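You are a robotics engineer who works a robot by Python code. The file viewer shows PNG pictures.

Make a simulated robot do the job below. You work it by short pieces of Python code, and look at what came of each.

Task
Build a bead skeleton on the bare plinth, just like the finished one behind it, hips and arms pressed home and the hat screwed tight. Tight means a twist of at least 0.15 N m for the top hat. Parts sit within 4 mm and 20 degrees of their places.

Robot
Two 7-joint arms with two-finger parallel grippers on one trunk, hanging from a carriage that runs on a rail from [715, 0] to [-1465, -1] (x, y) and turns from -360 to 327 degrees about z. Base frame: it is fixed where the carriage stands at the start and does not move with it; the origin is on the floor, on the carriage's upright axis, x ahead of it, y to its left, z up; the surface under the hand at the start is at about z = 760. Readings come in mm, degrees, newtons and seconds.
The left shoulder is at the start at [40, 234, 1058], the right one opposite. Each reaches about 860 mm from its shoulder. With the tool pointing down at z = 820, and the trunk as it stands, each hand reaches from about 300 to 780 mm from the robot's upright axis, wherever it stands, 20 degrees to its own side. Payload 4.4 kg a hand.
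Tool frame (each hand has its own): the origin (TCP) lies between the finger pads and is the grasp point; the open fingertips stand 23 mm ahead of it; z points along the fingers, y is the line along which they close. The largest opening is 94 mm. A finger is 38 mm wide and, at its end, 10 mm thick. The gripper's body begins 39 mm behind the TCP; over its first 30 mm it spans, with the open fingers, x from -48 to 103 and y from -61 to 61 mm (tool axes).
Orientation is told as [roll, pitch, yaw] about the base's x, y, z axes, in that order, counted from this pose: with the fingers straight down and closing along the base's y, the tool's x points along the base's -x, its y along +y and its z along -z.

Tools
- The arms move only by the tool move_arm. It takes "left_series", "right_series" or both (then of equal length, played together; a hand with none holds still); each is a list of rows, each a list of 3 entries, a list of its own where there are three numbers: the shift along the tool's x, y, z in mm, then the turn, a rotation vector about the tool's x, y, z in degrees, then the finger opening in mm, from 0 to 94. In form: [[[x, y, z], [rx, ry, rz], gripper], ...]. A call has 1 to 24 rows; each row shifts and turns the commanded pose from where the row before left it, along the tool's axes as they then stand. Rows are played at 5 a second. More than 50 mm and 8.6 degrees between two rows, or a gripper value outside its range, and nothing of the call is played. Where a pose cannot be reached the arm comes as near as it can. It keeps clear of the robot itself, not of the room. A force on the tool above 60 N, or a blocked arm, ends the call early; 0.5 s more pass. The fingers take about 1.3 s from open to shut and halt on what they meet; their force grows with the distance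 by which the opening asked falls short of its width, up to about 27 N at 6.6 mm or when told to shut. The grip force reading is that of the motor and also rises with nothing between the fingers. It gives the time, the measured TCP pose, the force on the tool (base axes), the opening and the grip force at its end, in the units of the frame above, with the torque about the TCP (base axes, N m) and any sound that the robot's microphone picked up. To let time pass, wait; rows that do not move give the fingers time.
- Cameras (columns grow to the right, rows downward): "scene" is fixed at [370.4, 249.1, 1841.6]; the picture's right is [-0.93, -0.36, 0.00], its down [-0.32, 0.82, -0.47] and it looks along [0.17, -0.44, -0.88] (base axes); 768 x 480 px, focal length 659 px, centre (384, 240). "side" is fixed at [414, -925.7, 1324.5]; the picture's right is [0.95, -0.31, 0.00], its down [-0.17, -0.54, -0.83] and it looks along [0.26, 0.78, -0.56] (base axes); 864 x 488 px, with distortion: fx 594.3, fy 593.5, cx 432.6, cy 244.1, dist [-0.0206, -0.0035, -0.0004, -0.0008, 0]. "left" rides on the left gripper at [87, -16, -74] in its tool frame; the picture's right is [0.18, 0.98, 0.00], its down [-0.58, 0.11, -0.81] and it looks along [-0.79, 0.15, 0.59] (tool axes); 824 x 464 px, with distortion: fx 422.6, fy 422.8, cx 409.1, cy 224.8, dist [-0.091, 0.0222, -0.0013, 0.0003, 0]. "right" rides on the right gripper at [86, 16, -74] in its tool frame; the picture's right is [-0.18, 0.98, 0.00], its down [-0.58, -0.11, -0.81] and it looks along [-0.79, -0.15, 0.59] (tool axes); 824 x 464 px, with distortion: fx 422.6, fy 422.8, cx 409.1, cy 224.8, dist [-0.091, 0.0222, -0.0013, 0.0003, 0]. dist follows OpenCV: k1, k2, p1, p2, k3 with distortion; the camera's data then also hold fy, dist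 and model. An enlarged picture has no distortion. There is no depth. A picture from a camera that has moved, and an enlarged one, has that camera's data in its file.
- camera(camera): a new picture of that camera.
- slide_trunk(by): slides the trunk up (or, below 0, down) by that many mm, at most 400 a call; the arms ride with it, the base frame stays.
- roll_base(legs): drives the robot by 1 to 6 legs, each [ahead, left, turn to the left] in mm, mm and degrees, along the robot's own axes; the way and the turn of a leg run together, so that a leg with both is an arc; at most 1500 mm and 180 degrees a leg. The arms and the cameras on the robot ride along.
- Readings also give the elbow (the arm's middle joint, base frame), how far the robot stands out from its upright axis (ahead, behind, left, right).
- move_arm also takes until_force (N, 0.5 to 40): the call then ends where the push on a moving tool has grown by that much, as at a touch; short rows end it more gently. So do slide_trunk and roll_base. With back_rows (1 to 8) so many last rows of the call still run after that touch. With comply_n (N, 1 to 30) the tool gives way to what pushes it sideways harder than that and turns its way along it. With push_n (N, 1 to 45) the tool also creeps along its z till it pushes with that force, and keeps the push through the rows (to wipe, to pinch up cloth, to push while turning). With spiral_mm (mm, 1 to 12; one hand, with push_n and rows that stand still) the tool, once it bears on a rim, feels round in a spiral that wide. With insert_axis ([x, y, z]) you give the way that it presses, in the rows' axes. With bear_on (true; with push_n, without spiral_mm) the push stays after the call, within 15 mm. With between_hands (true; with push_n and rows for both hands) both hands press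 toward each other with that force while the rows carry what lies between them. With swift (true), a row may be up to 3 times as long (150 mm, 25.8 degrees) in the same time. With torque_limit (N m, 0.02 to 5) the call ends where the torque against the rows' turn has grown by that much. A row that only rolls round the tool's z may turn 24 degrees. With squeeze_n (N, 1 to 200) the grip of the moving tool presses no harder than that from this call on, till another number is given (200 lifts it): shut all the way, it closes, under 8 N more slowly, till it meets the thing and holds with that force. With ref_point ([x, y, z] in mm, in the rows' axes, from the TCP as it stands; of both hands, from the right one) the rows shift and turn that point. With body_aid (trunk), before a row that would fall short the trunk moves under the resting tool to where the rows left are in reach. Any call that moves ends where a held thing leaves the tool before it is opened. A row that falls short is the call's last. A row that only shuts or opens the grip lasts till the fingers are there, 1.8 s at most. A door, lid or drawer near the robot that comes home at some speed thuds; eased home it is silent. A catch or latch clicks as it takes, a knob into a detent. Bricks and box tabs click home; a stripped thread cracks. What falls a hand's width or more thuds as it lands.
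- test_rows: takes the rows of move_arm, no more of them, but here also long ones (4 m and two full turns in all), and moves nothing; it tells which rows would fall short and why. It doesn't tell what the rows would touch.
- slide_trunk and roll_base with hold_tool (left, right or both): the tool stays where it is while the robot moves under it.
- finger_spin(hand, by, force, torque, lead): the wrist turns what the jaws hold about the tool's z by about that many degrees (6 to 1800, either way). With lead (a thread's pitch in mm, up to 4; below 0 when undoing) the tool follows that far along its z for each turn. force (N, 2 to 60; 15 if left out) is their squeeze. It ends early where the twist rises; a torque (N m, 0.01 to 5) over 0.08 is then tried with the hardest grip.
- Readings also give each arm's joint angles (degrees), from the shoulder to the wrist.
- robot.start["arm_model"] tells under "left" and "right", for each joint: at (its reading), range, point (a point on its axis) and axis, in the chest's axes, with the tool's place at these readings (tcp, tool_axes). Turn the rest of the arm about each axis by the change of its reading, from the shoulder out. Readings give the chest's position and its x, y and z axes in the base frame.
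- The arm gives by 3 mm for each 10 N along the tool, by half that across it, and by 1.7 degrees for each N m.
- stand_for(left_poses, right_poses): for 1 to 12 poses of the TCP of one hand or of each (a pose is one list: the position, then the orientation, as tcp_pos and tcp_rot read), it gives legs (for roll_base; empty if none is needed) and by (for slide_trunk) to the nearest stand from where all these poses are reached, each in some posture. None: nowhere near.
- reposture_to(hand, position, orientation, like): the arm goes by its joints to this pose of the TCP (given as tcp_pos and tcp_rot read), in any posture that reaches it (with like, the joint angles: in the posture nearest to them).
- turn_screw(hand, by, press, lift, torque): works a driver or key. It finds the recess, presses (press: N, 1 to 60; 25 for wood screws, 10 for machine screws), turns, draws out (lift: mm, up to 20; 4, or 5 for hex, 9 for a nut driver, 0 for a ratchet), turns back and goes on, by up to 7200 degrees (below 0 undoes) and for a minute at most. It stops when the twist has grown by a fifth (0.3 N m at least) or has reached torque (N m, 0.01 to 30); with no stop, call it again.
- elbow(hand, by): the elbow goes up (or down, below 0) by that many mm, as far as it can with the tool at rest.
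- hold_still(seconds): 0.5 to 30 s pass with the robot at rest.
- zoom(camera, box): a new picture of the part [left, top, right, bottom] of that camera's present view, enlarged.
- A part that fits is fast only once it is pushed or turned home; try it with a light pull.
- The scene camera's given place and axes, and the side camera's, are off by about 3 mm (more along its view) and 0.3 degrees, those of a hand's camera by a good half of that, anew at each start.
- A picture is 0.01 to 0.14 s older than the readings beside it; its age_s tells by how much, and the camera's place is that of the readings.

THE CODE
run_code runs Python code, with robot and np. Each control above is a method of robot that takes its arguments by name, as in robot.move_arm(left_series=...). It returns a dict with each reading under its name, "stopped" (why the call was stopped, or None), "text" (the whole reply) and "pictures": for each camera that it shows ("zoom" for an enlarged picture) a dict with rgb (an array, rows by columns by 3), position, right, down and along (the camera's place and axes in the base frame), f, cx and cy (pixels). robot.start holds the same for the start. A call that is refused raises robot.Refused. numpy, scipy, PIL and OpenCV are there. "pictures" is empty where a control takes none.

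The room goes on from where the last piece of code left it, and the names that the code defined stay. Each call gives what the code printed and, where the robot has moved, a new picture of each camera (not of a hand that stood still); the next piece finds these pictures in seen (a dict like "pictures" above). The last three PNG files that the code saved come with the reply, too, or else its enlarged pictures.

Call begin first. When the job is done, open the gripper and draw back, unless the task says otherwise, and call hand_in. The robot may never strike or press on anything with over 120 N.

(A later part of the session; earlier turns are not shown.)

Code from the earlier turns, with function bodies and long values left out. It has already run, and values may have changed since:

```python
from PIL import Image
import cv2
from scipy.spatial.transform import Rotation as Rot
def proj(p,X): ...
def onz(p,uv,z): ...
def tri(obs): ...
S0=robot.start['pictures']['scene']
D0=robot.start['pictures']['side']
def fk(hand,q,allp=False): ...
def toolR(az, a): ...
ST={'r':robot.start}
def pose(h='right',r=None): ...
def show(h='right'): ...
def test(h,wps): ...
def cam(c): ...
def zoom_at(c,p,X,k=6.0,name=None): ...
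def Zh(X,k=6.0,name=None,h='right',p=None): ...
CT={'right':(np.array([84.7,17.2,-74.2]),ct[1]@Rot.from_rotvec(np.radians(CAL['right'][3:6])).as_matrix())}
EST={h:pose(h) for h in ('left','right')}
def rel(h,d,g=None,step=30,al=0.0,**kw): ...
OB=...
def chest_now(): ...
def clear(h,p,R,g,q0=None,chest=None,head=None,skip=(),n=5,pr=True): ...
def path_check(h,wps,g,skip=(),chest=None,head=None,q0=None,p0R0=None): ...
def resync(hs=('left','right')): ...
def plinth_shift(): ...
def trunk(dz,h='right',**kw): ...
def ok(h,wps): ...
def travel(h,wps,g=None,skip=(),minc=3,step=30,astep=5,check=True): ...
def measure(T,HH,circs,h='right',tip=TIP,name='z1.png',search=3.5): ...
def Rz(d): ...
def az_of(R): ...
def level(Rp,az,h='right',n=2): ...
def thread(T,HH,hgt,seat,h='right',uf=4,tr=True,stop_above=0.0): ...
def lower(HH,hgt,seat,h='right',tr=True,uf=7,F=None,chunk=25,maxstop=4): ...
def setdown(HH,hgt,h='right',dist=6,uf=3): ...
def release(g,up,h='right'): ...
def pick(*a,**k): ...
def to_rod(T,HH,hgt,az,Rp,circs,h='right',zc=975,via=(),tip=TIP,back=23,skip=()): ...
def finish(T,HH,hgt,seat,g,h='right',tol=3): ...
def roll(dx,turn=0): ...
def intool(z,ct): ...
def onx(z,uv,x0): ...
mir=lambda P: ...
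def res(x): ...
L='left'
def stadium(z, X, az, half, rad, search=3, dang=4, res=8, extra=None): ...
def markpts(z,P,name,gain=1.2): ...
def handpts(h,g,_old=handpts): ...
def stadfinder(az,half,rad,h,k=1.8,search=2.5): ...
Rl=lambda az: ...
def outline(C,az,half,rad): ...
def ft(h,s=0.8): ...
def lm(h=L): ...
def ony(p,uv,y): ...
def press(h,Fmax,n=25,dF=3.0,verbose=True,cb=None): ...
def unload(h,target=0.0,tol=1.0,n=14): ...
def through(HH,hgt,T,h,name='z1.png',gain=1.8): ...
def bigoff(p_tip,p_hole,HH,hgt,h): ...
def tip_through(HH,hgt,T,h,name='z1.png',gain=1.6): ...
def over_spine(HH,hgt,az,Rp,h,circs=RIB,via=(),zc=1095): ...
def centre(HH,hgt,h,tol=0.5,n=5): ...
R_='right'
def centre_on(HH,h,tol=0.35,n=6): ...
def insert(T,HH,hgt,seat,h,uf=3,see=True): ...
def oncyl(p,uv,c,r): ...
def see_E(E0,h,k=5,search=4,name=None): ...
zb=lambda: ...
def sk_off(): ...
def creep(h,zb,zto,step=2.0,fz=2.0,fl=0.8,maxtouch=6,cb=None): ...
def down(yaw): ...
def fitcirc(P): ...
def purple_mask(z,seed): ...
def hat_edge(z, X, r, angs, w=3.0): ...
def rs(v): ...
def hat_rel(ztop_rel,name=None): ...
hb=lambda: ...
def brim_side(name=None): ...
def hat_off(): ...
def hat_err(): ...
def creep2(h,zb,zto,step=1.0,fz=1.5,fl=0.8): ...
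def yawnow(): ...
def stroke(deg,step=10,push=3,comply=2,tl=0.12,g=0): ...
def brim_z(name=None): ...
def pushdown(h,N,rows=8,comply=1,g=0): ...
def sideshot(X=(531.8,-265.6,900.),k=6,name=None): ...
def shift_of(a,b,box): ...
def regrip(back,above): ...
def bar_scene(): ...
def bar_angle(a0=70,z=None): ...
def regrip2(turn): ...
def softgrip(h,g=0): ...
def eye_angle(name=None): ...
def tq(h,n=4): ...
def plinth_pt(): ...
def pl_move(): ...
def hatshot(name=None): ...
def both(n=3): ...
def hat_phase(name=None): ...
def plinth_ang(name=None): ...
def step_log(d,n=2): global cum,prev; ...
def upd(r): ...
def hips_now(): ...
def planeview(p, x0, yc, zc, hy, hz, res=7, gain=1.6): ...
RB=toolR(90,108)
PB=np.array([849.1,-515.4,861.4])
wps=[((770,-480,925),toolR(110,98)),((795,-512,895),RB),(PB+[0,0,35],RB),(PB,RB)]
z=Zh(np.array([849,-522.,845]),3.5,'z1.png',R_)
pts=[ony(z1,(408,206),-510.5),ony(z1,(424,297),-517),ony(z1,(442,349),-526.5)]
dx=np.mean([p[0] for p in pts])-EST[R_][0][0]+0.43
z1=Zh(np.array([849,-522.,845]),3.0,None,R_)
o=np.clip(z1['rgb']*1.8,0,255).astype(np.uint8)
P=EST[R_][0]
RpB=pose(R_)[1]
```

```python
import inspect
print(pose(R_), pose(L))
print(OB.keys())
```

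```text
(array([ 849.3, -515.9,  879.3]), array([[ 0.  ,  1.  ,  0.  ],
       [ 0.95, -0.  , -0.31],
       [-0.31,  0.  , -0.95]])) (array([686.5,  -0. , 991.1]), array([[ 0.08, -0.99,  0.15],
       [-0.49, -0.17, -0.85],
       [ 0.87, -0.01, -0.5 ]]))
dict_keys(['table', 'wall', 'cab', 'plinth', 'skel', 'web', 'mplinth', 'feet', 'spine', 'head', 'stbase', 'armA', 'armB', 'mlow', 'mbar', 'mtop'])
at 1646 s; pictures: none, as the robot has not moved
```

```python
from PIL import Image
for k,v in OB.items(): print(k,v)
ps=[cam(c) for c in ('scene','side','left','right')]
def tile(ims,name,cols=2):
    H=max(i.shape[0] for i in ims);W=max(i.shape[1] for i in ims);rows=(len(ims)+cols-1)//cols
    out=np.zeros((H*rows,W*cols,3),np.uint8)
    for k,i in enumerate(ims):
        r,c=divmod(k,cols);out[r*H:r*H+i.shape[0],c*W:c*W+i.shape[1]]=i[...,:3]
    Image.fromarray(out).save(name)
tile([p['rgb'] for p in ps],'all.png')
print(ST['r']['text'])
```

```text
table ('b', [458, -570, 700], [955, 1100, 760])
wall ('b', [955, -1500, 0], [1100, 1500, 2500])
cab ('b', [652, -1300, 0], [955, -592, 1065])
plinth ('b', [477, -350, 760], [586, -182, 783])
skel ('b', [515, -329, 783], [547, -203, 993])
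web ('b', [470, 112, 760], [790, 430, 776])
mplinth ('b', [818, -362, 760], [932, -185, 783])
feet ('b', [490, -303, 783], [542, -230, 797])
spine ('c', [531.3, -265.5], 4, 1041)
head ('c', [531, -265.7], 24, 1062)
stbase ('b', [830, -530, 760], [868, -408, 795])
armA ('b', [841, -454, 777], [857, -402, 861])
armB ('b', [841, -536, 777], [857, -485, 861])
mlow ('b', [830, -324, 783], [895, -223, 975])
mbar ('b', [858, -340, 975], [892, -207, 995])
mtop ('b', [848, -372, 995], [902, -175, 1082])
time: 1645.8
left_tcp_pos: [686.5, -0.0, 991.1]
left_tcp_rot: [-0.6, 59.9, 99.4]
left_wrist_force: [-0.3, -0.5, -0.4]
left_mean force: [-0.46, -0.52, 0.08]
left_torque: [-0.01, 0.0, -0.01]
left_finger_gap: 39.4
left_grasp_force: 0.0
left_joint angles: [55.4, 36.9, -67.3, 117.0, -104.5, 42.8, -11.4]
left_elbow: [539.5, 435.1, 1015.8]
right_tcp_pos: [849.3, -515.9, 879.3]
right_tcp_rot: [0.1, -18.1, -90.2]
right_wrist_force: [-0.7, -0.1, 0.4]
right_mean force: [0.12, -0.25, -0.05]
right_torque: [-0.01, 0.0, -0.01]
right_finger_gap: 5.4
right_grasp_force: 27.0
right_joint angles: [68.8, 46.5, -76.1, 56.9, -119.2, 83.9, -78.2]
right_elbow: [528.4, -488.3, 1091.6]
trunk travel left (down, up): [-403.0, 367.0]
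robot x, y, heading: [226.3, 0.7, -0.1]
stands out: [673.0, 94.0, 512.0, 558.0]
chest position: [227.4, -0.4, 1186.9]
chest axes: [[1.0, -0.0056, 0.0], [0.0056, 1.0, 0.0], [0.0, 0.0, 1.0]]
at 1646 s; pictures: all.png
```

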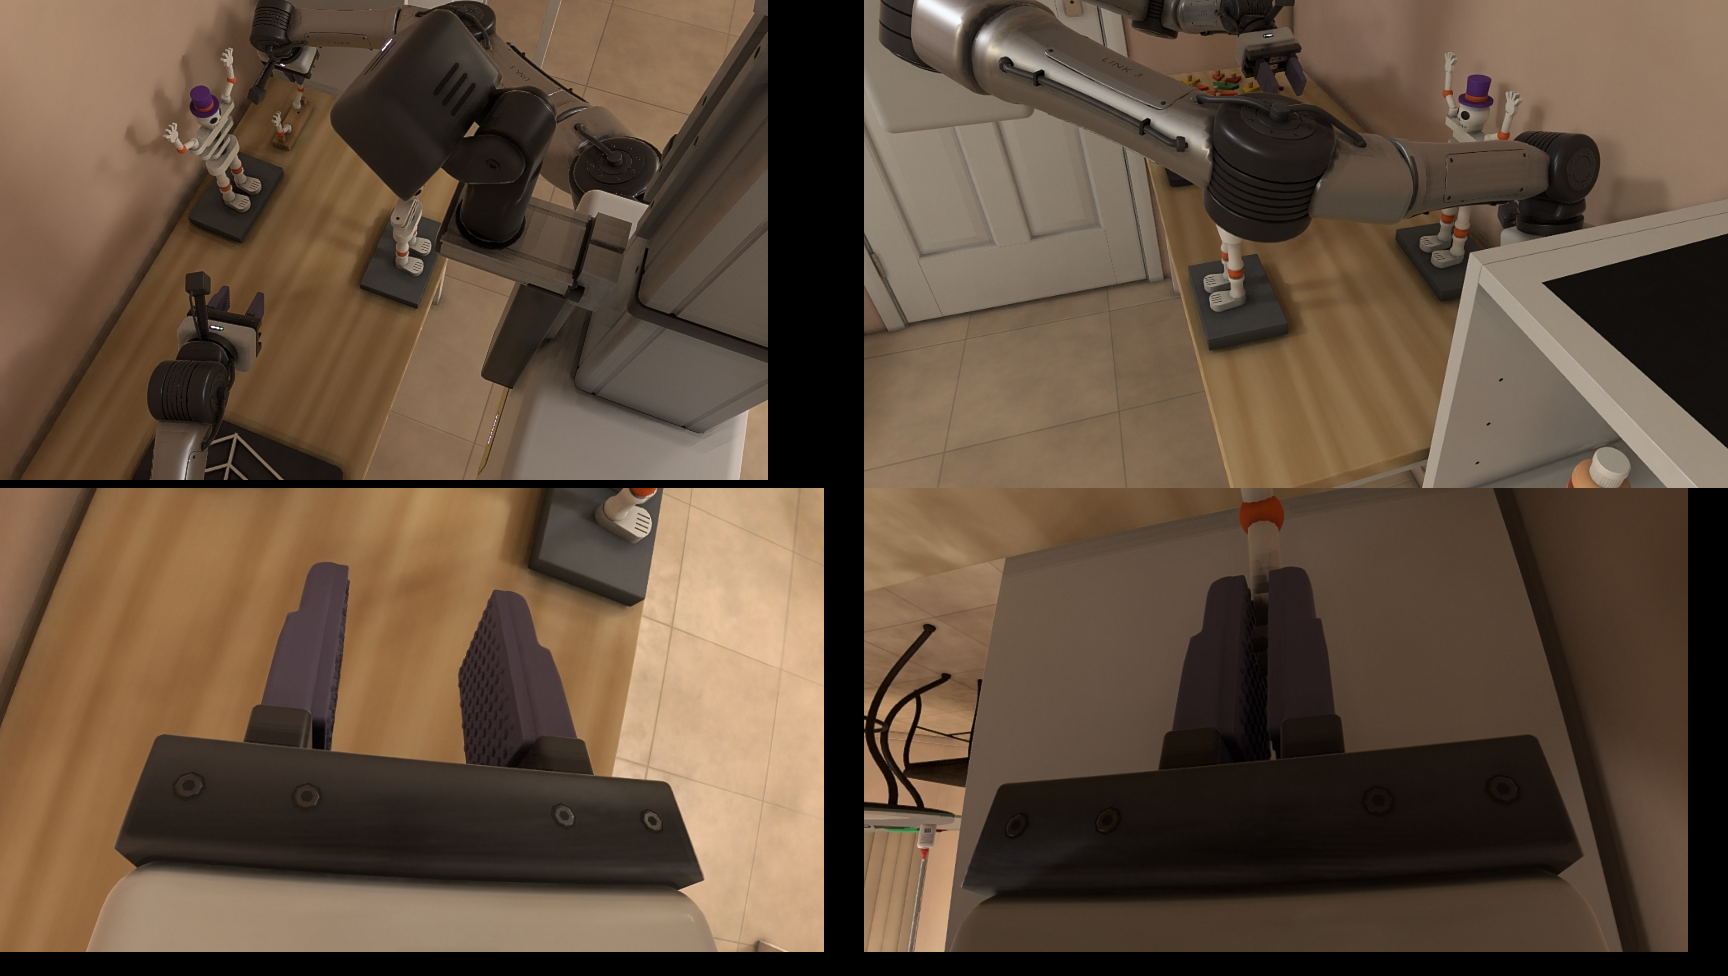

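```python
obB=OB.pop('armB')
resync()
travel(R_,[((849.5,-515.6,888),RB),((795,-512,900),RB),((770,-480,930),RB)],step=15)
print(pose(R_)[0],ST['r']['right_finger_gap'])
# plan the rest
for ch,x in ((1300,100),):
    pass
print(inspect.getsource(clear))
```

```text
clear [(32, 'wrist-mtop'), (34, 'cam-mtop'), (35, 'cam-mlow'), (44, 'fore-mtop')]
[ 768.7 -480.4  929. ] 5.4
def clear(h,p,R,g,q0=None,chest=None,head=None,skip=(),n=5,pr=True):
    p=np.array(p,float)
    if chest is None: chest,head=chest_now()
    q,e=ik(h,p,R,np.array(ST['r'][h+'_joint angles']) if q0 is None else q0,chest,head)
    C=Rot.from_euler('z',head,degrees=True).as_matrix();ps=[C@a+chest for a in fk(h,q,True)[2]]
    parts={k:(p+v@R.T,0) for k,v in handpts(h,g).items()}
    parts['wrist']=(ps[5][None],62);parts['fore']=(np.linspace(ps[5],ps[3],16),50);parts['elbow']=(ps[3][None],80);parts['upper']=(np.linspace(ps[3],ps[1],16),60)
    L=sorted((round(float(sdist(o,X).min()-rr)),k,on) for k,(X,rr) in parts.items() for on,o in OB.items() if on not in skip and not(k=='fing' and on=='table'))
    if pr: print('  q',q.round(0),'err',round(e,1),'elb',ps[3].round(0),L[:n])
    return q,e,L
at 1649 s; pictures: scene, right, side
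```

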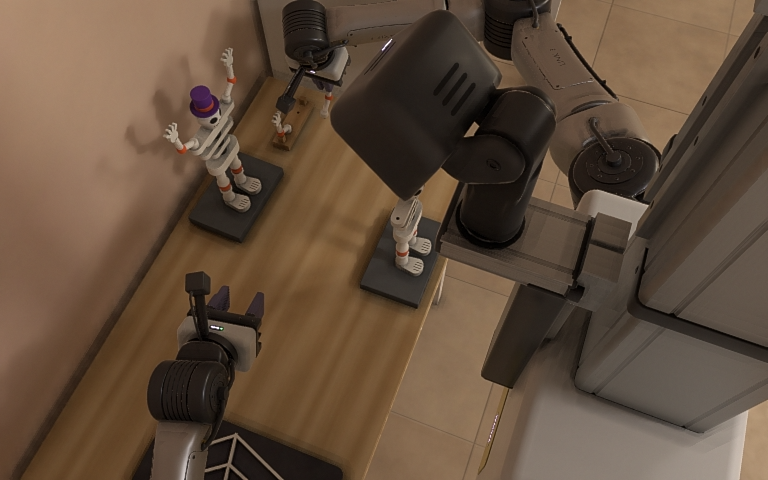

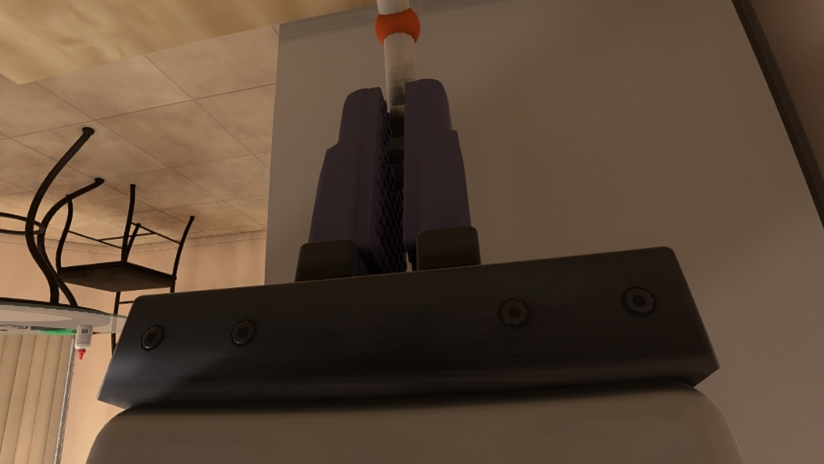

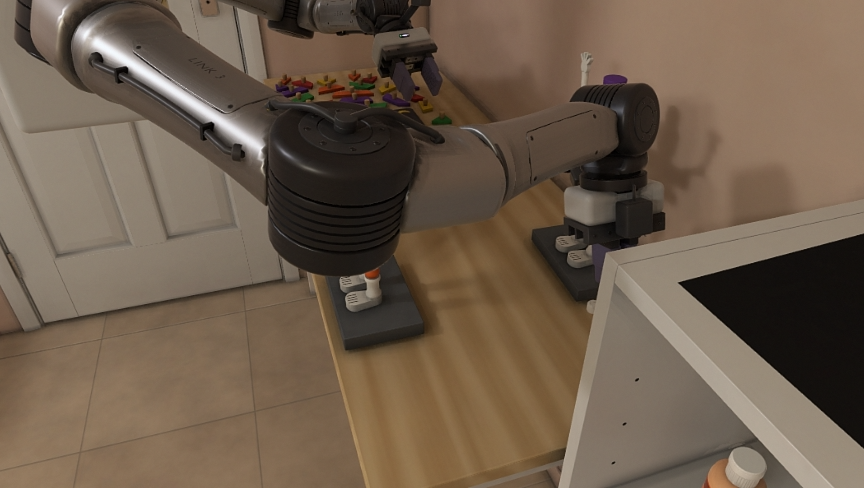

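```python
HB=np.array([530,-315.5,991.5]);HA=np.array([530.5,-216,991.5])
SB=np.array([530,-337,1076.])
side=np.array([414,-925.7,1324.5])
def segd(a,b,P):
    d=b-a;t=np.clip((P-a)@d/(d@d),0,1);return np.linalg.norm(P-a-t[:,None]*d,axis=1)
def armpts(h,q,chest,head):
    C=Rot.from_euler('z',head,degrees=True).as_matrix();ps=[C@a+chest for a in fk(h,q,True)[2]]
    return ps
q0=np.array(ST['r']['right_joint angles'])
for bx in (-50,30,100):
  for cz in (1200,1300,1400):
    ch=np.array([bx,0,cz]);q,e,Lc=clear(R_,SB,RB,5,q0,ch,0,pr=False)
    ps=armpts(R_,q,ch,0)
    los=min((segd(side,HB,np.linspace(ps[5],ps[3],16)).min()-50),segd(side,HB,ps[3][None]).min()-80,segd(side,HB,np.linspace(ps[3],ps[1],16)).min()-60)
    print(bx,cz,q.round(0),round(e,1),ps[3].round(0),'los',round(los),Lc[:3])
print([j['range'] for j in robot.start['arm_model']['right']['joints']] if 'joints' in robot.start['arm_model']['right'] else robot.start['arm_model']['right'])
```

```text
-50 1200 [  82.   45.  -72.   89. -111.  113.  -52.] 0.0 [ 273. -479. 1168.] los 130 [(30, 'fing', 'head'), (44, 'body', 'head'), (46, 'cam', 'head')]
-50 1300 [  73.   45.  -75.   88. -116.  104.  -51.] 0.0 [ 265. -479. 1224.] los 150 [(30, 'fing', 'head'), (44, 'body', 'head'), (46, 'cam', 'head')]
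-50 1400 [  65.   43.  -78.   82. -121.   94.  -51.] 0.0 [ 261. -466. 1281.] los 167 [(30, 'fing', 'head'), (44, 'body', 'head'), (46, 'cam', 'head')]
30 1200 [  80.   54.  -72.  108. -104.  115.  -41.] 0.0 [ 310. -521. 1169.] los 102 [(30, 'fing', 'head'), (44, 'body', 'head'), (46, 'cam', 'head')]
30 1300 [  69.   54.  -74.  107. -113.  106.  -41.] 0.0 [ 301. -520. 1223.] los 127 [(30, 'fing', 'head'), (44, 'body', 'head'), (46, 'cam', 'head')]
30 1400 [  61.   52.  -78.  101. -121.   96.  -41.] 0.0 [ 296. -510. 1281.] los 158 [(30, 'fing', 'head'), (44, 'body', 'head'), (46, 'cam', 'head')]
100 1200 [ 81.  62. -73. 122. -99. 115. -33.] 0.0 [ 343. -550. 1175.] los 65 [(30, 'fing', 'head'), (44, 'body', 'head'), (46, 'cam', 'head')]
100 1300 [  67.   61.  -74.  121. -111.  107.  -33.] 0.0 [ 333. -548. 1227.] los 91 [(30, 'fing', 'head'), (44, 'body', 'head'), (46, 'cam', 'head')]
100 1400 [  57.   59.  -78.  115. -122.   97.  -33.] 0.0 [ 329. -539. 1286.] los 129 [(30, 'fing', 'head'), (44, 'body', 'head'), (46, 'cam', 'head')]
{'at': [91.1, 67.48, -65.02, 103.26, 96.78, -115.17, 37.34], 'range': [[-66.0, 170.0], [-23.0, 147.0], [-147.0, 147.0], [2.0, 144.0], [-164.0, 164.0], [-115.0, 115.0], [-172.0, 172.0]], 'point': [[40.0, -161.4, 0.0], [40.0, -234.3, 0.0], [83.0, -338.1, 0.8], [209.3, -569.4, 16.5], [301.8, -537.8, 64.1], [461.0, -416.1, 158.1], [461.0, -416.2, 103.1]], 'axis': [[0.0, -1.0, 0.0], [0.0192, 0.0, -0.9998], [0.3829, -0.9238, 0.0073], [-0.4074, -0.1617, 0.8988], [0.7191, 0.5498, 0.4249], [0.6071, -0.7946, 0.0008], [0.0002, -0.0008, -1.0]], 'slides': [False, False, False, False, False, False, False], 'tcp': [461.0, -416.2, -3.9], 'tool_axes': [[-1.0, -0.0007, -0.0002], [-0.0007, 1.0, -0.0008], [0.0002, -0.0008, -1.0]]}
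at 1649 s; pictures: none, as the robot has not moved
```

```python
trunk(195);roll(-196)
print(pose(R_)[0],pose(L)[0],ST['r']['right_finger_gap'])
ch,hd=chest_now()
qL=np.array(ST['r']['left_joint angles'])
cL,RcL=CT[L];print(cL,RcL.round(2))
for az in (-30,-45,-60):
  for a in (0,10):
    for vaz in (-15,-30):
      R=toolR(az,a);dist=140;el=np.radians(32)
      cpos=HB-dist*np.array([np.cos(el)*np.cos(np.radians(vaz)),np.cos(el)*np.sin(np.radians(vaz)),-np.sin(el)])
      p=cpos-R@cL
      v=(R@RcL).T@(HB-cpos);uv=np.array([409+422*v[0]/v[2],225+422*v[1]/v[2]])
      q,e,Lc=clear(L,p,R,60,qL,ch-[0,0,30],hd,pr=False)
      print(az,a,vaz,p.round(0),'uv',uv.round(0),q.round(0),round(e,1),Lc[:2])
```

```text
base [32.7, 1.1, -0.6] [31.1, -0.3, 1381.0]
[ 570.8 -485.5 1123.6] [ 491.3   -3.6 1186.9] 5.4
[ 87.67 -17.2  -76.23] [[ 0.18 -0.58 -0.79]
 [ 0.98  0.11  0.15]
 [ 0.   -0.81  0.59]]
-30 0 -15 [ 473. -338.  978.] uv [257.  42.] [ 35. -23. -90.  51. -64. -51. -73.] 8.0 [(2, 'fing', 'skel'), (25, 'fing', 'head')]
-30 0 -30 [ 485. -309.  978.] uv [364.  52.] [ 21. -23. -64.  54. -90. -36. -79.] 0.0 [(-10, 'fing', 'skel'), (-3, 'fing', 'head')]
-30 10 -15 [ 459. -330.  966.] uv [258. -55.] [ 27. -23. -77.  55. -61. -45. -92.] 0.0 [(14, 'fing', 'skel'), (28, 'fing', 'head')]
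-30 10 -30 [ 470. -301.  966.] uv [375. -41.] [  20.  -20.  -66.   62.  -66.  -38. -100.] 0.0 [(-1, 'fing', 'head'), (2, 'fing', 'skel')]
-45 0 -15 [ 457. -351.  978.] uv [135.  48.] [ 25. -23. -71.  52. -91. -26. -71.] 0.0 [(17, 'fing', 'skel'), (44, 'fing', 'head')]
-45 0 -30 [ 469. -322.  978.] uv [257.  42.] [  16.  -23.  -53.   58. -110.  -13.  -70.] 0.0 [(2, 'fing', 'skel'), (16, 'fing', 'head')]
-45 10 -15 [ 445. -339.  966.] uv [127. -50.] [  11.  -23.  -47.   63. -164.    4.  -22.] 37.0 [(23, 'fing', 'skel'), (45, 'fing', 'head')]
-45 10 -30 [ 457. -311.  966.] uv [258. -55.] [   8.  -23.  -43.   67. -164.    7.  -26.] 23.9 [(11, 'fing', 'skel'), (19, 'fing', 'head')]
-60 0 -15 [ 439. -359.  978.] uv [-14.  76.] [  24.  -21.  -66.   54. -124.   -9.  -42.] 0.0 [(39, 'fing', 'skel'), (54, 'body', 'skel')]
-60 0 -30 [ 450. -331.  978.] uv [135.  48.] [  23.  -17.  -64.   60. -126.   -6.  -41.] 0.0 [(19, 'fing', 'skel'), (34, 'fing', 'head')]
-60 10 -15 [ 430. -345.  966.] uv [-27. -20.] [  14.  -23.  -52.   63. -160.   10.  -23.] 0.0 [(41, 'fing', 'skel'), (56, 'body', 'head')]
-60 10 -30 [ 442. -317.  966.] uv [127. -50.] [  14.  -19.  -51.   68. -154.   12.  -28.] 0.0 [(25, 'fing', 'skel'), (34, 'fing', 'head')]
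at 1654 s; pictures: scene, right, left, side
```

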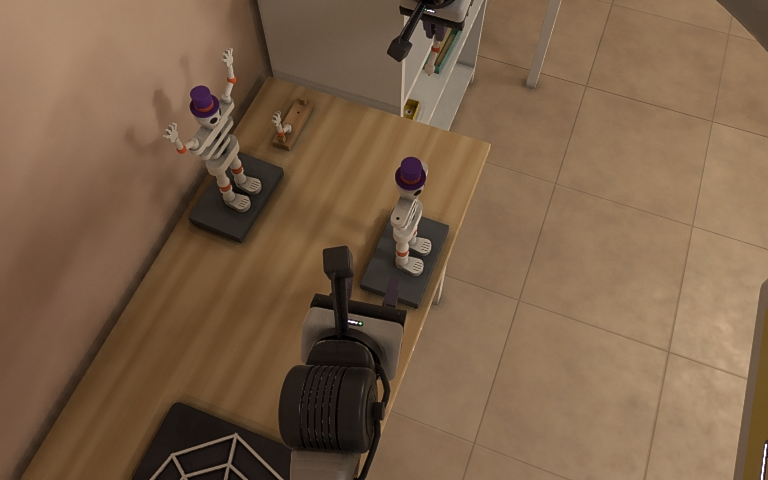

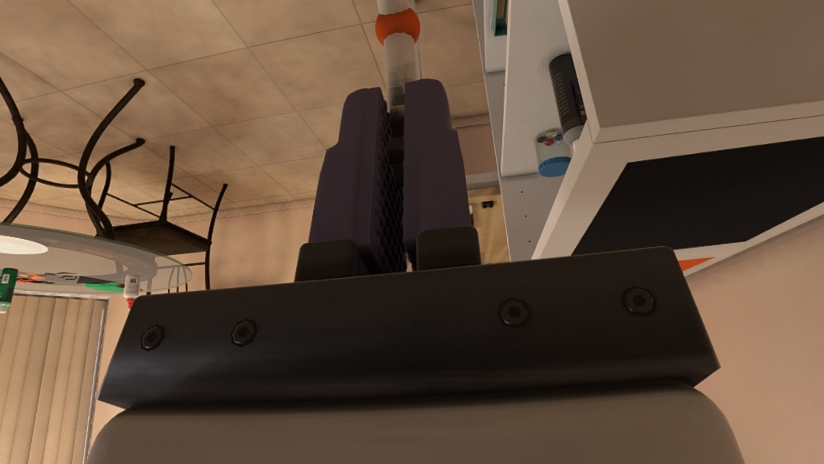

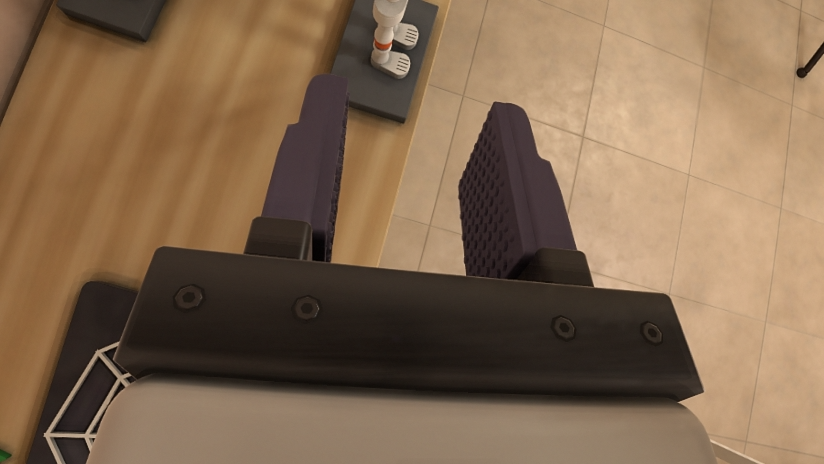

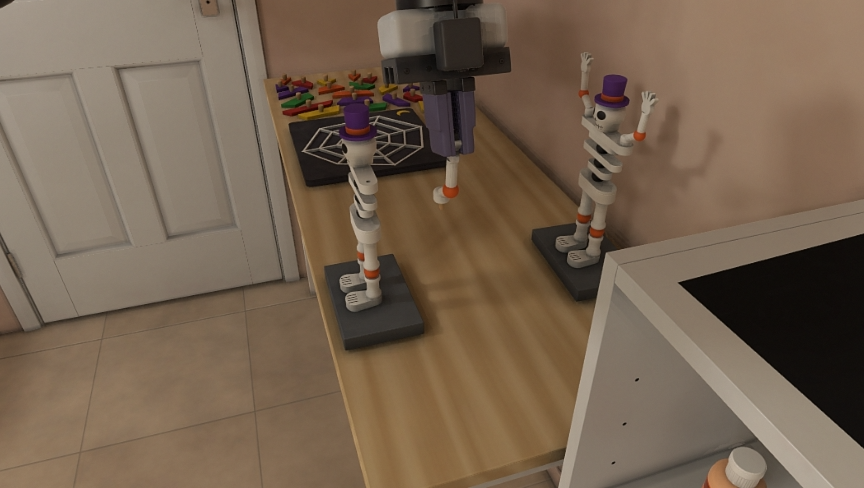

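```python
pegoff=np.array([0,21.5,-84.4])
z1=zoom_at('side',D0,pose(R_)[0]+pegoff+[0,-10,15],6,'peg.png')
z2=zoom_at('side',D0,HB+[0,0,10],6,'hole.png')
res=[]
for az in (-30,-45,-60,-75):
  for a in (-15,-5,5):
    for vaz in (-20,-30,-40):
     for dist in (200,260):
      R=toolR(az,a);el=np.radians(24)
      cpos=HB-dist*np.array([np.cos(el)*np.cos(np.radians(vaz)),np.cos(el)*np.sin(np.radians(vaz)),-np.sin(el)])
      p=cpos-R@cL
      v=(R@RcL).T@(HB-cpos);uv=np.array([409+422*v[0]/v[2],225+422*v[1]/v[2]])
      if not(50<uv[0]<260 and 50<uv[1]<220): continue
      q,e,Lc=clear(L,p,R,20,qL,ch-[0,0,30],hd,pr=False)
      if e<1: print(az,a,vaz,dist,p.round(0),'uv',uv.round(0),q.round(0),round(e,1),Lc[:1])
```

```text
-45 -15 -20 200 [ 414. -333. 1008.] uv [161.  98.] [  17.  -21.  -67.   59. -124.  -31.  -50.] 0.0 [(68, 'fing', 'skel')]
-45 -15 -20 260 [ 363. -315. 1032.] uv [161.  98.] [   5.  -18.  -63.   75. -127.  -23.  -60.] 0.0 [(121, 'fing', 'head')]
-45 -15 -30 200 [ 428. -304. 1008.] uv [246.  99.] [  16.  -16.  -65.   65. -124.  -28.  -50.] 0.0 [(54, 'fing', 'skel')]
-45 -15 -30 260 [ 380. -277. 1032.] uv [246.  99.] [   4.  -13.  -60.   81. -128.  -19.  -58.] 0.0 [(95, 'fing', 'head')]
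-60 -15 -30 200 [ 405. -316. 1008.] uv [112. 100.] [  24.  -12.  -75.   67. -127.  -24.  -34.] 0.0 [(76, 'body', 'head')]
-60 -15 -30 260 [ 358. -289. 1032.] uv [112. 100.] [  13.   -8.  -69.   83. -128.  -14.  -45.] 0.0 [(123, 'fing', 'head')]
-60 -15 -40 200 [ 423. -290. 1008.] uv [205.  98.] [  25.   -8.  -75.   70. -126.  -23.  -32.] 0.0 [(61, 'fing', 'head')]
-60 -15 -40 260 [ 381. -255. 1032.] uv [205.  98.] [  15.   -3.  -68.   86. -127.  -14.  -42.] 0.0 [(95, 'fing', 'head')]
-75 -15 -40 200 [ 398. -296. 1008.] uv [ 59. 104.] [  36.   -6.  -89.   70. -130.  -27.  -13.] 0.0 [(71, 'body', 'head')]
-75 -15 -40 260 [ 356. -260. 1032.] uv [ 59. 104.] [  29.    2.  -83.   87. -127.  -18.  -25.] 0.0 [(120, 'body', 'head')]
at 1654 s; pictures: peg.png, hole.png
```

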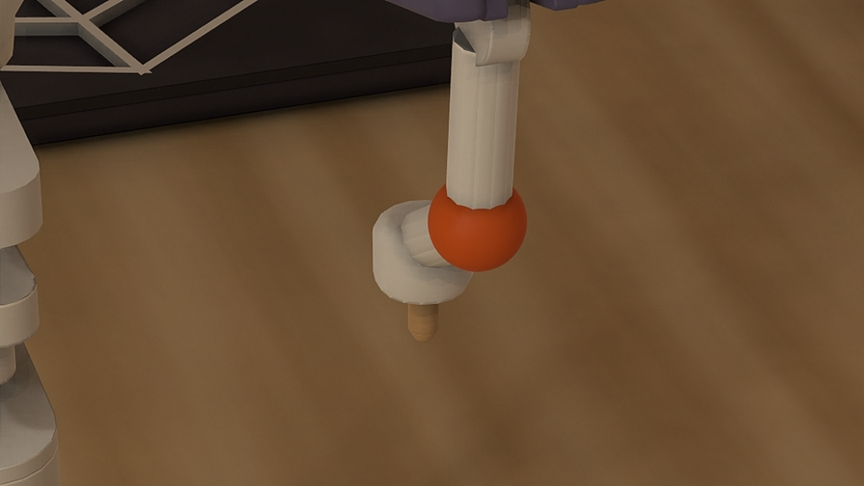

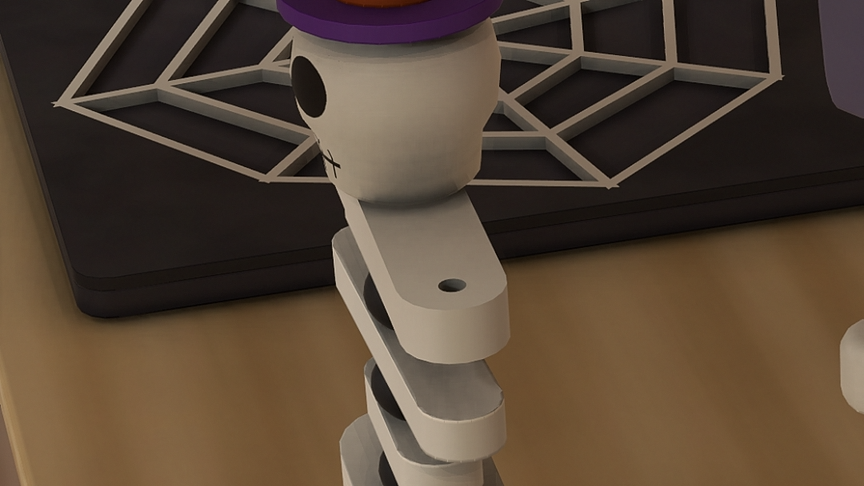

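```python
travel(R_,[((535,-420,1118),RB),((530,-337,1112),RB)],step=25)
RO=toolR(-60,-15)
wl=[((430,-80,1130),toolR(-70,10)),((395,-200,1060),RO),((400,-310,1035),RO)]
path_check(L,wl,20)
travel(L,wl,g=20,step=35,astep=6)
print(pose(R_)[0],pose(L)[0])
```

```text
clear [(43, 'fing-head'), (71, 'fing-spine'), (79, 'body-head'), (81, 'cam-head')]
  [ 430.  -80. 1130.] q [  27.   24.  -59.  119. -142.   30.   -0.] err 0.0 [(171, 'fing-skel'), (172, 'fing-head'), (197, 'fing-spine'), (221, 'body-skel'), (233, 'body-head')]
  [ 395. -200. 1060.] q [  11.    2.  -61.   93. -159.   -9.  -11.] err 0.0 [(93, 'fing-head'), (105, 'fing-skel'), (112, 'body-skel'), (114, 'fing-spine'), (136, 'body-head')]
  [ 400. -310. 1035.] q [  15.  -14.  -63.   68. -160.  -18.  -13.] err 0.0 [(80, 'fing-head'), (81, 'body-head'), (89, 'body-skel'), (89, 'fing-skel'), (100, 'fing-spine')]
  clear [(79, 'fing-head'), (81, 'body-head'), (89, 'body-skel'), (89, 'fing-skel')]
[ 527.3 -335.2 1112.2] [ 399.4 -310.5 1035.9]
at 1663 s; pictures: scene, right, left, side
```

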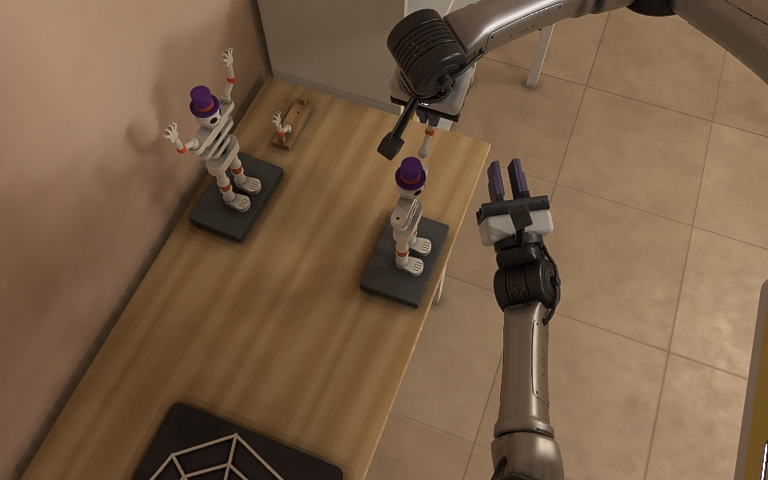

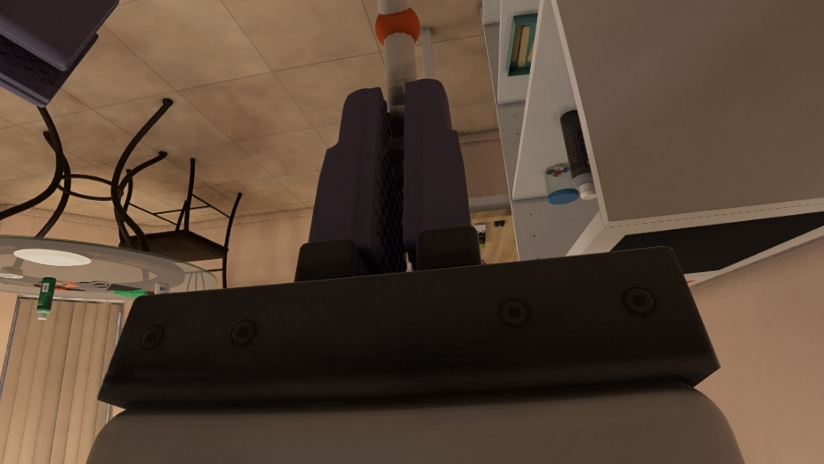

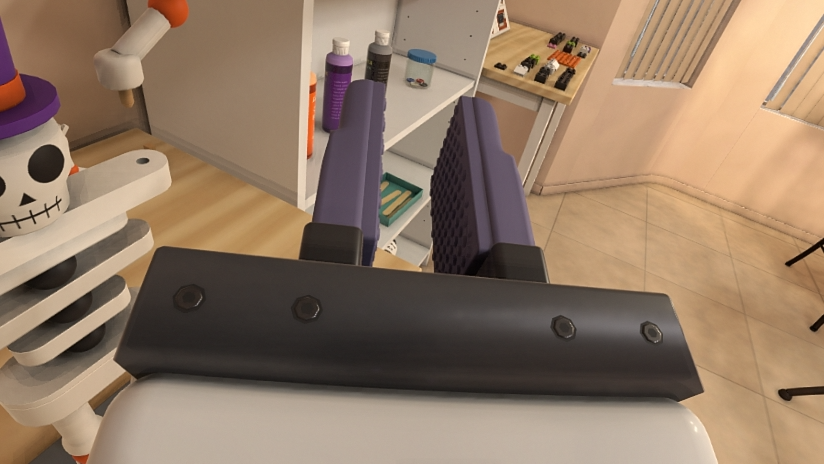

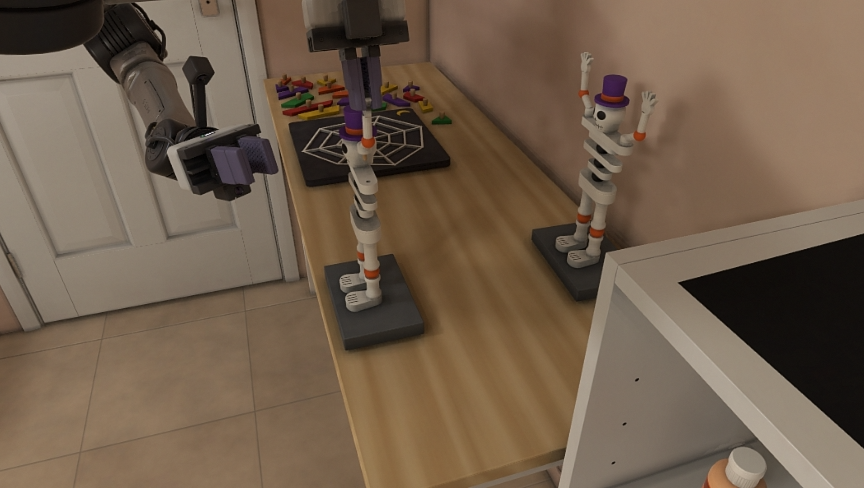

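```python
print(pose(R_)[1].round(4), Rot.from_matrix(pose(R_)[1]@RpB.T).as_rotvec(degrees=True))
zl=Zh(HB+[0,0,22],3.5,'l.png',L)
zs=zoom_at('side',D0,HB+[0,0,20],6,'s.png')
```

```text
[[-0.    1.    0.  ]
 [ 0.95  0.   -0.31]
 [-0.31  0.   -0.95]] [ 0.2  -0.1   0.43]
at 1663 s; pictures: l.png, s.png
```

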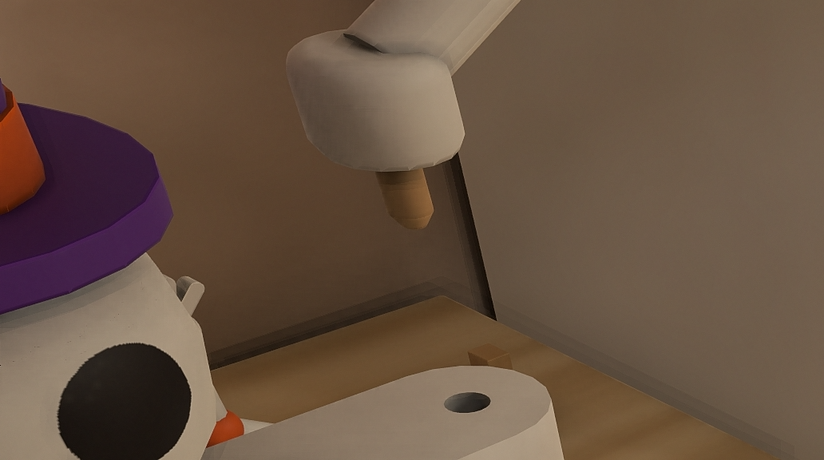

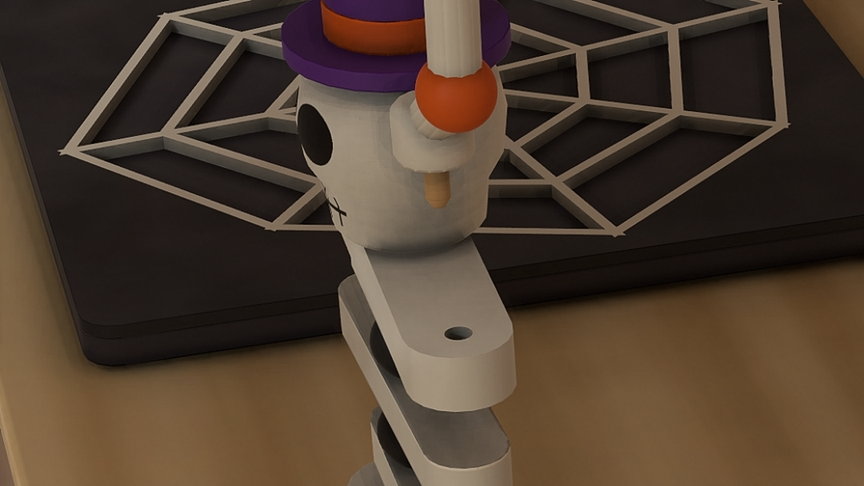

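```python
Xh,e1=tri([(zl,(467.3,402.7)),(zs,(458.3,333.3))]);Xp,e2=tri([(zl,(416.5,226.5)),(zs,(438,205))])
print(Xh.round(2),e1,Xp.round(2),e2,(Xp-Xh).round(2))
# draw ideal upright peg + barrel over both views
def drawarm(z,tip,Lp=12.0,col=(0,255,0),up=np.array([0,0,1.])):
    im=np.ascontiguousarray(z['rgb'][...,:3]).copy();im=cv2.resize(im,None,fx=2,fy=2,interpolation=cv2.INTER_CUBIC)
    a=np.linspace(0,2*np.pi,60)
    for r,dz in ((1.2,0),(2.5,2.5),(2.5,Lp),(8,Lp+2),(8,Lp+12)):
        X=tip+up*dz+np.c_[r*np.cos(a),r*np.sin(a),0*a]
        u=(proj(z,X)+.5)*2-.5;cv2.polylines(im,[np.round(u*8).astype(np.int32)],True,col,1,cv2.LINE_AA,3)
    return im
def crop(im,z,X,w=260,h=330,s=2):
    u=(proj(z,X)[0]*s).astype(int);x0=int(np.clip(u[0]-w,0,im.shape[1]-2*w));y0=int(np.clip(u[1]-h,0,im.shape[0]-2*h));return im[y0:y0+2*h,x0:x0+2*w]
ol=(proj(zl,Xp)[0]-[416.5,226.5]);os_=proj(zs,Xp)[0]-[438,205];print(ol,os_)
tile([crop(drawarm(zl,onz(zl,(416.5,226.5),Xp[2])),zl,Xp+[0,0,12]),crop(drawarm(zs,onz(zs,(438,205),Xp[2])),zs,Xp+[0,0,12])],'ov.png')
```

```text
[ 532.4  -315.15  989.64] [1.7, 1.7] [ 530.62 -313.55 1016.89] [1.71, 1.71] [-1.78  1.6  27.25]
[-11.63 -11.47] [-3.94  7.99]
at 1663 s; pictures: ov.png
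```

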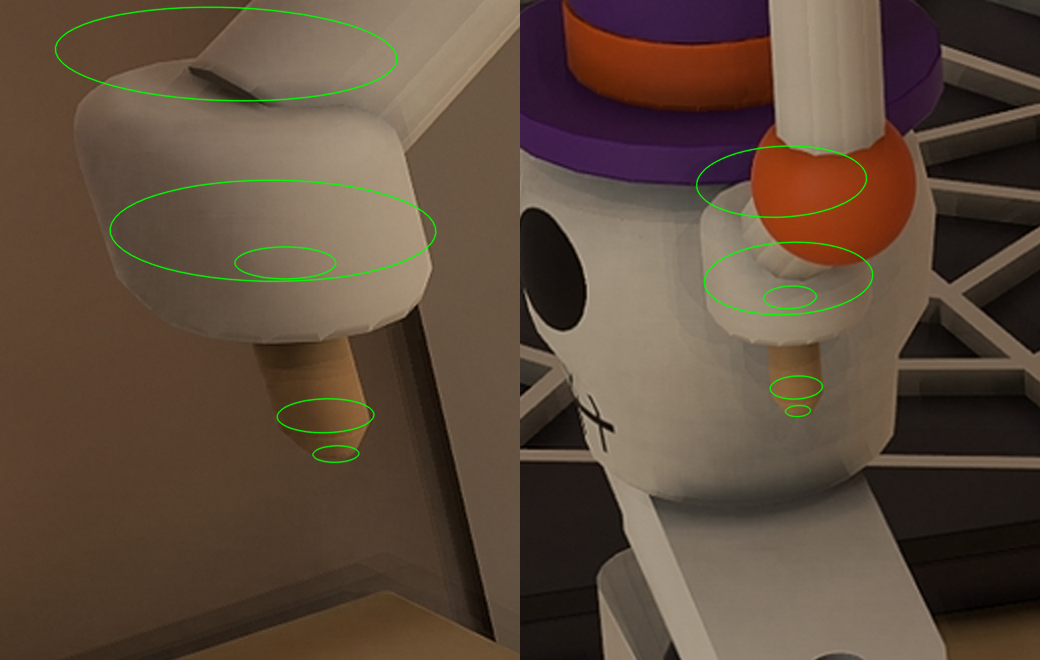

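```python
rel(R_,[1.8,-1.6,0],pad=2)
trunk(-23,R_,until_force=3.5)
print(pose(R_)[0],ft(R_))
def both(X=HB,k=5):
    global zl,zs
    zl=Zh(X+[0,0,6],k,'l.png',L);zs=zoom_at('side',D0,X+[0,0,6],6,'s.png')
both()
```

```text
[ 531.1 -338.  1089.3] (array([ 0.12, -0.25, -0.22]), array([-0.01, -0.03, -0.01]))
at 1667 s; pictures: scene, right, left, side, l.png, s.png
```

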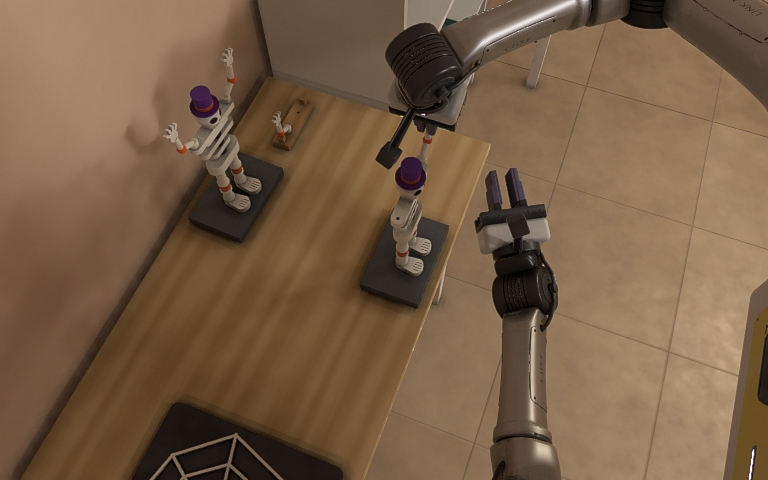

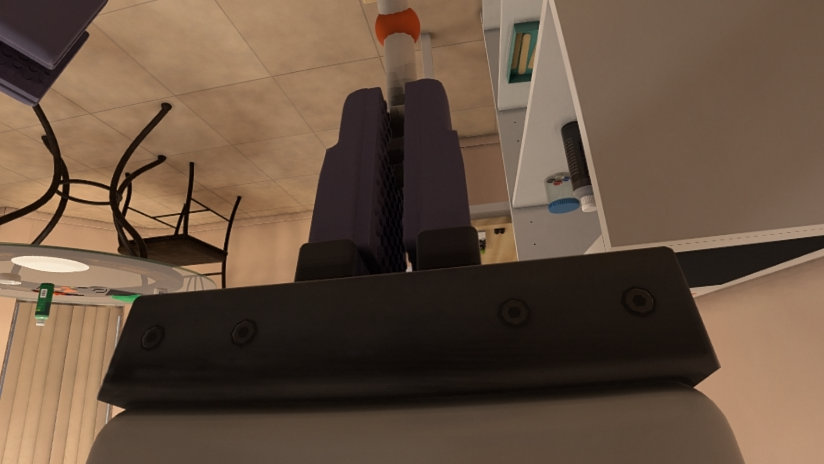

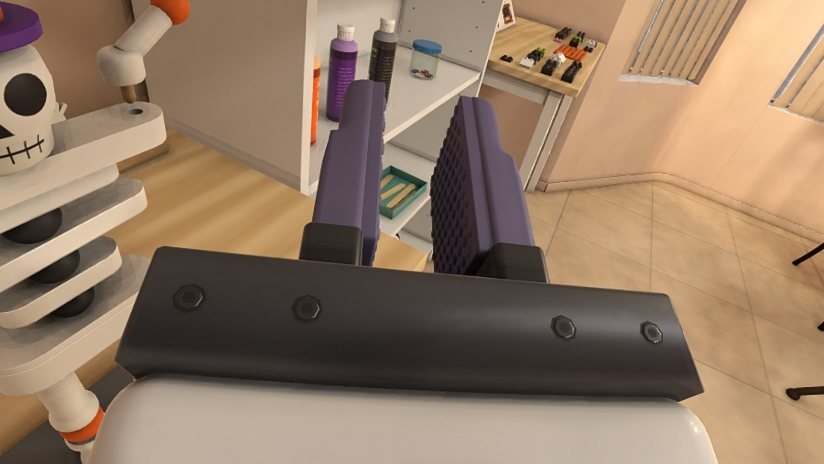

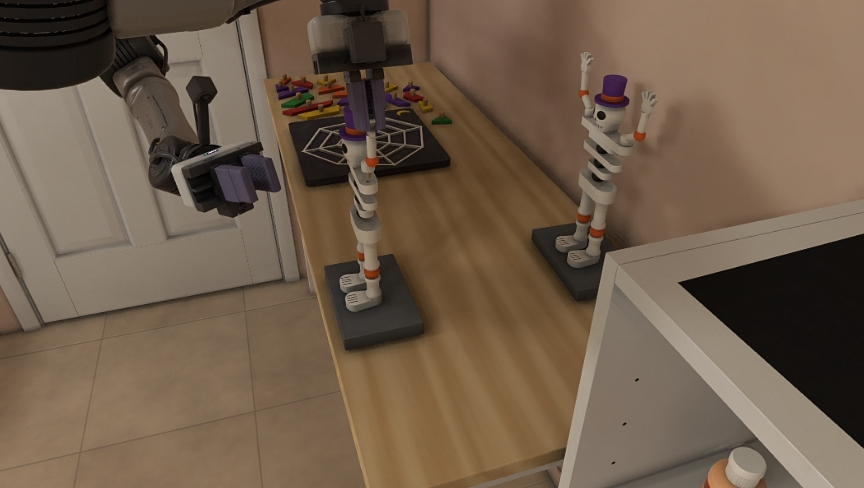

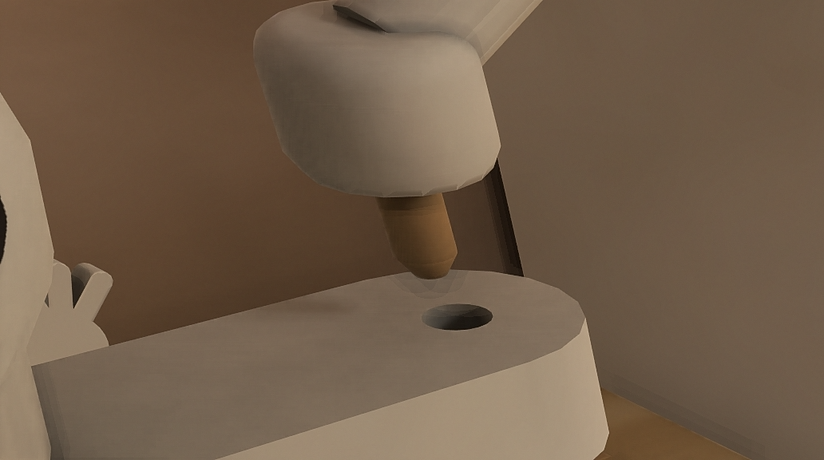

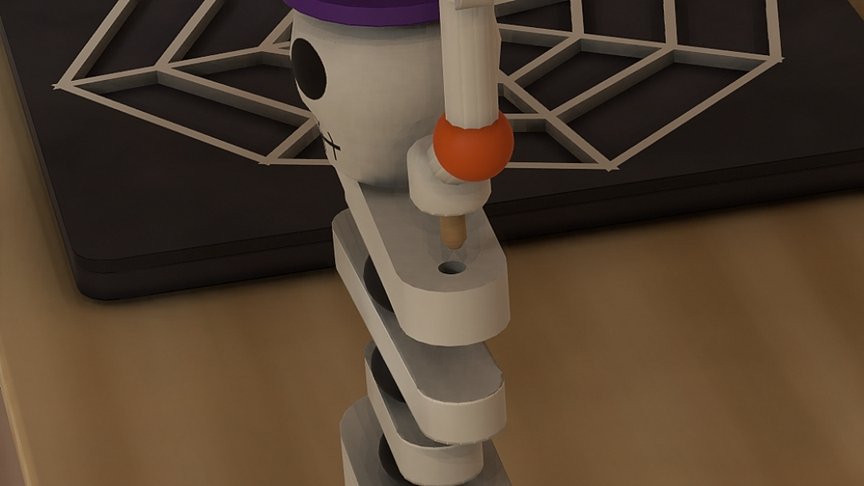

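```python
def offs(hl,hs,pl,ps):
    Xh,e1=tri([(zl,hl),(zs,hs)]);Xp,e2=tri([(zl,pl),(zs,ps)]);print(Xh.round(2),e1,e2,'peg-hole',(Xp-Xh).round(2));return Xp-Xh
d=offs((457.5,317),(452,267.3),(432.5,274),(454.5,246.3))
rel(R_,[-d[0],-d[1],0],pad=2)
trunk(-2,R_,until_force=3.5);print(pose(R_)[0],ft(R_));both()
```

```text
[ 532.09 -316.74  990.33] [1.87, 1.87] [1.91, 1.91] peg-hole [0.93 0.7  4.07]
[ 530.4 -337.  1087.8] (array([ 0.06, -0.15,  0.21]), array([ 0.  , -0.04,  0.02]))
at 1669 s; pictures: scene, side, l.png, s.png
```

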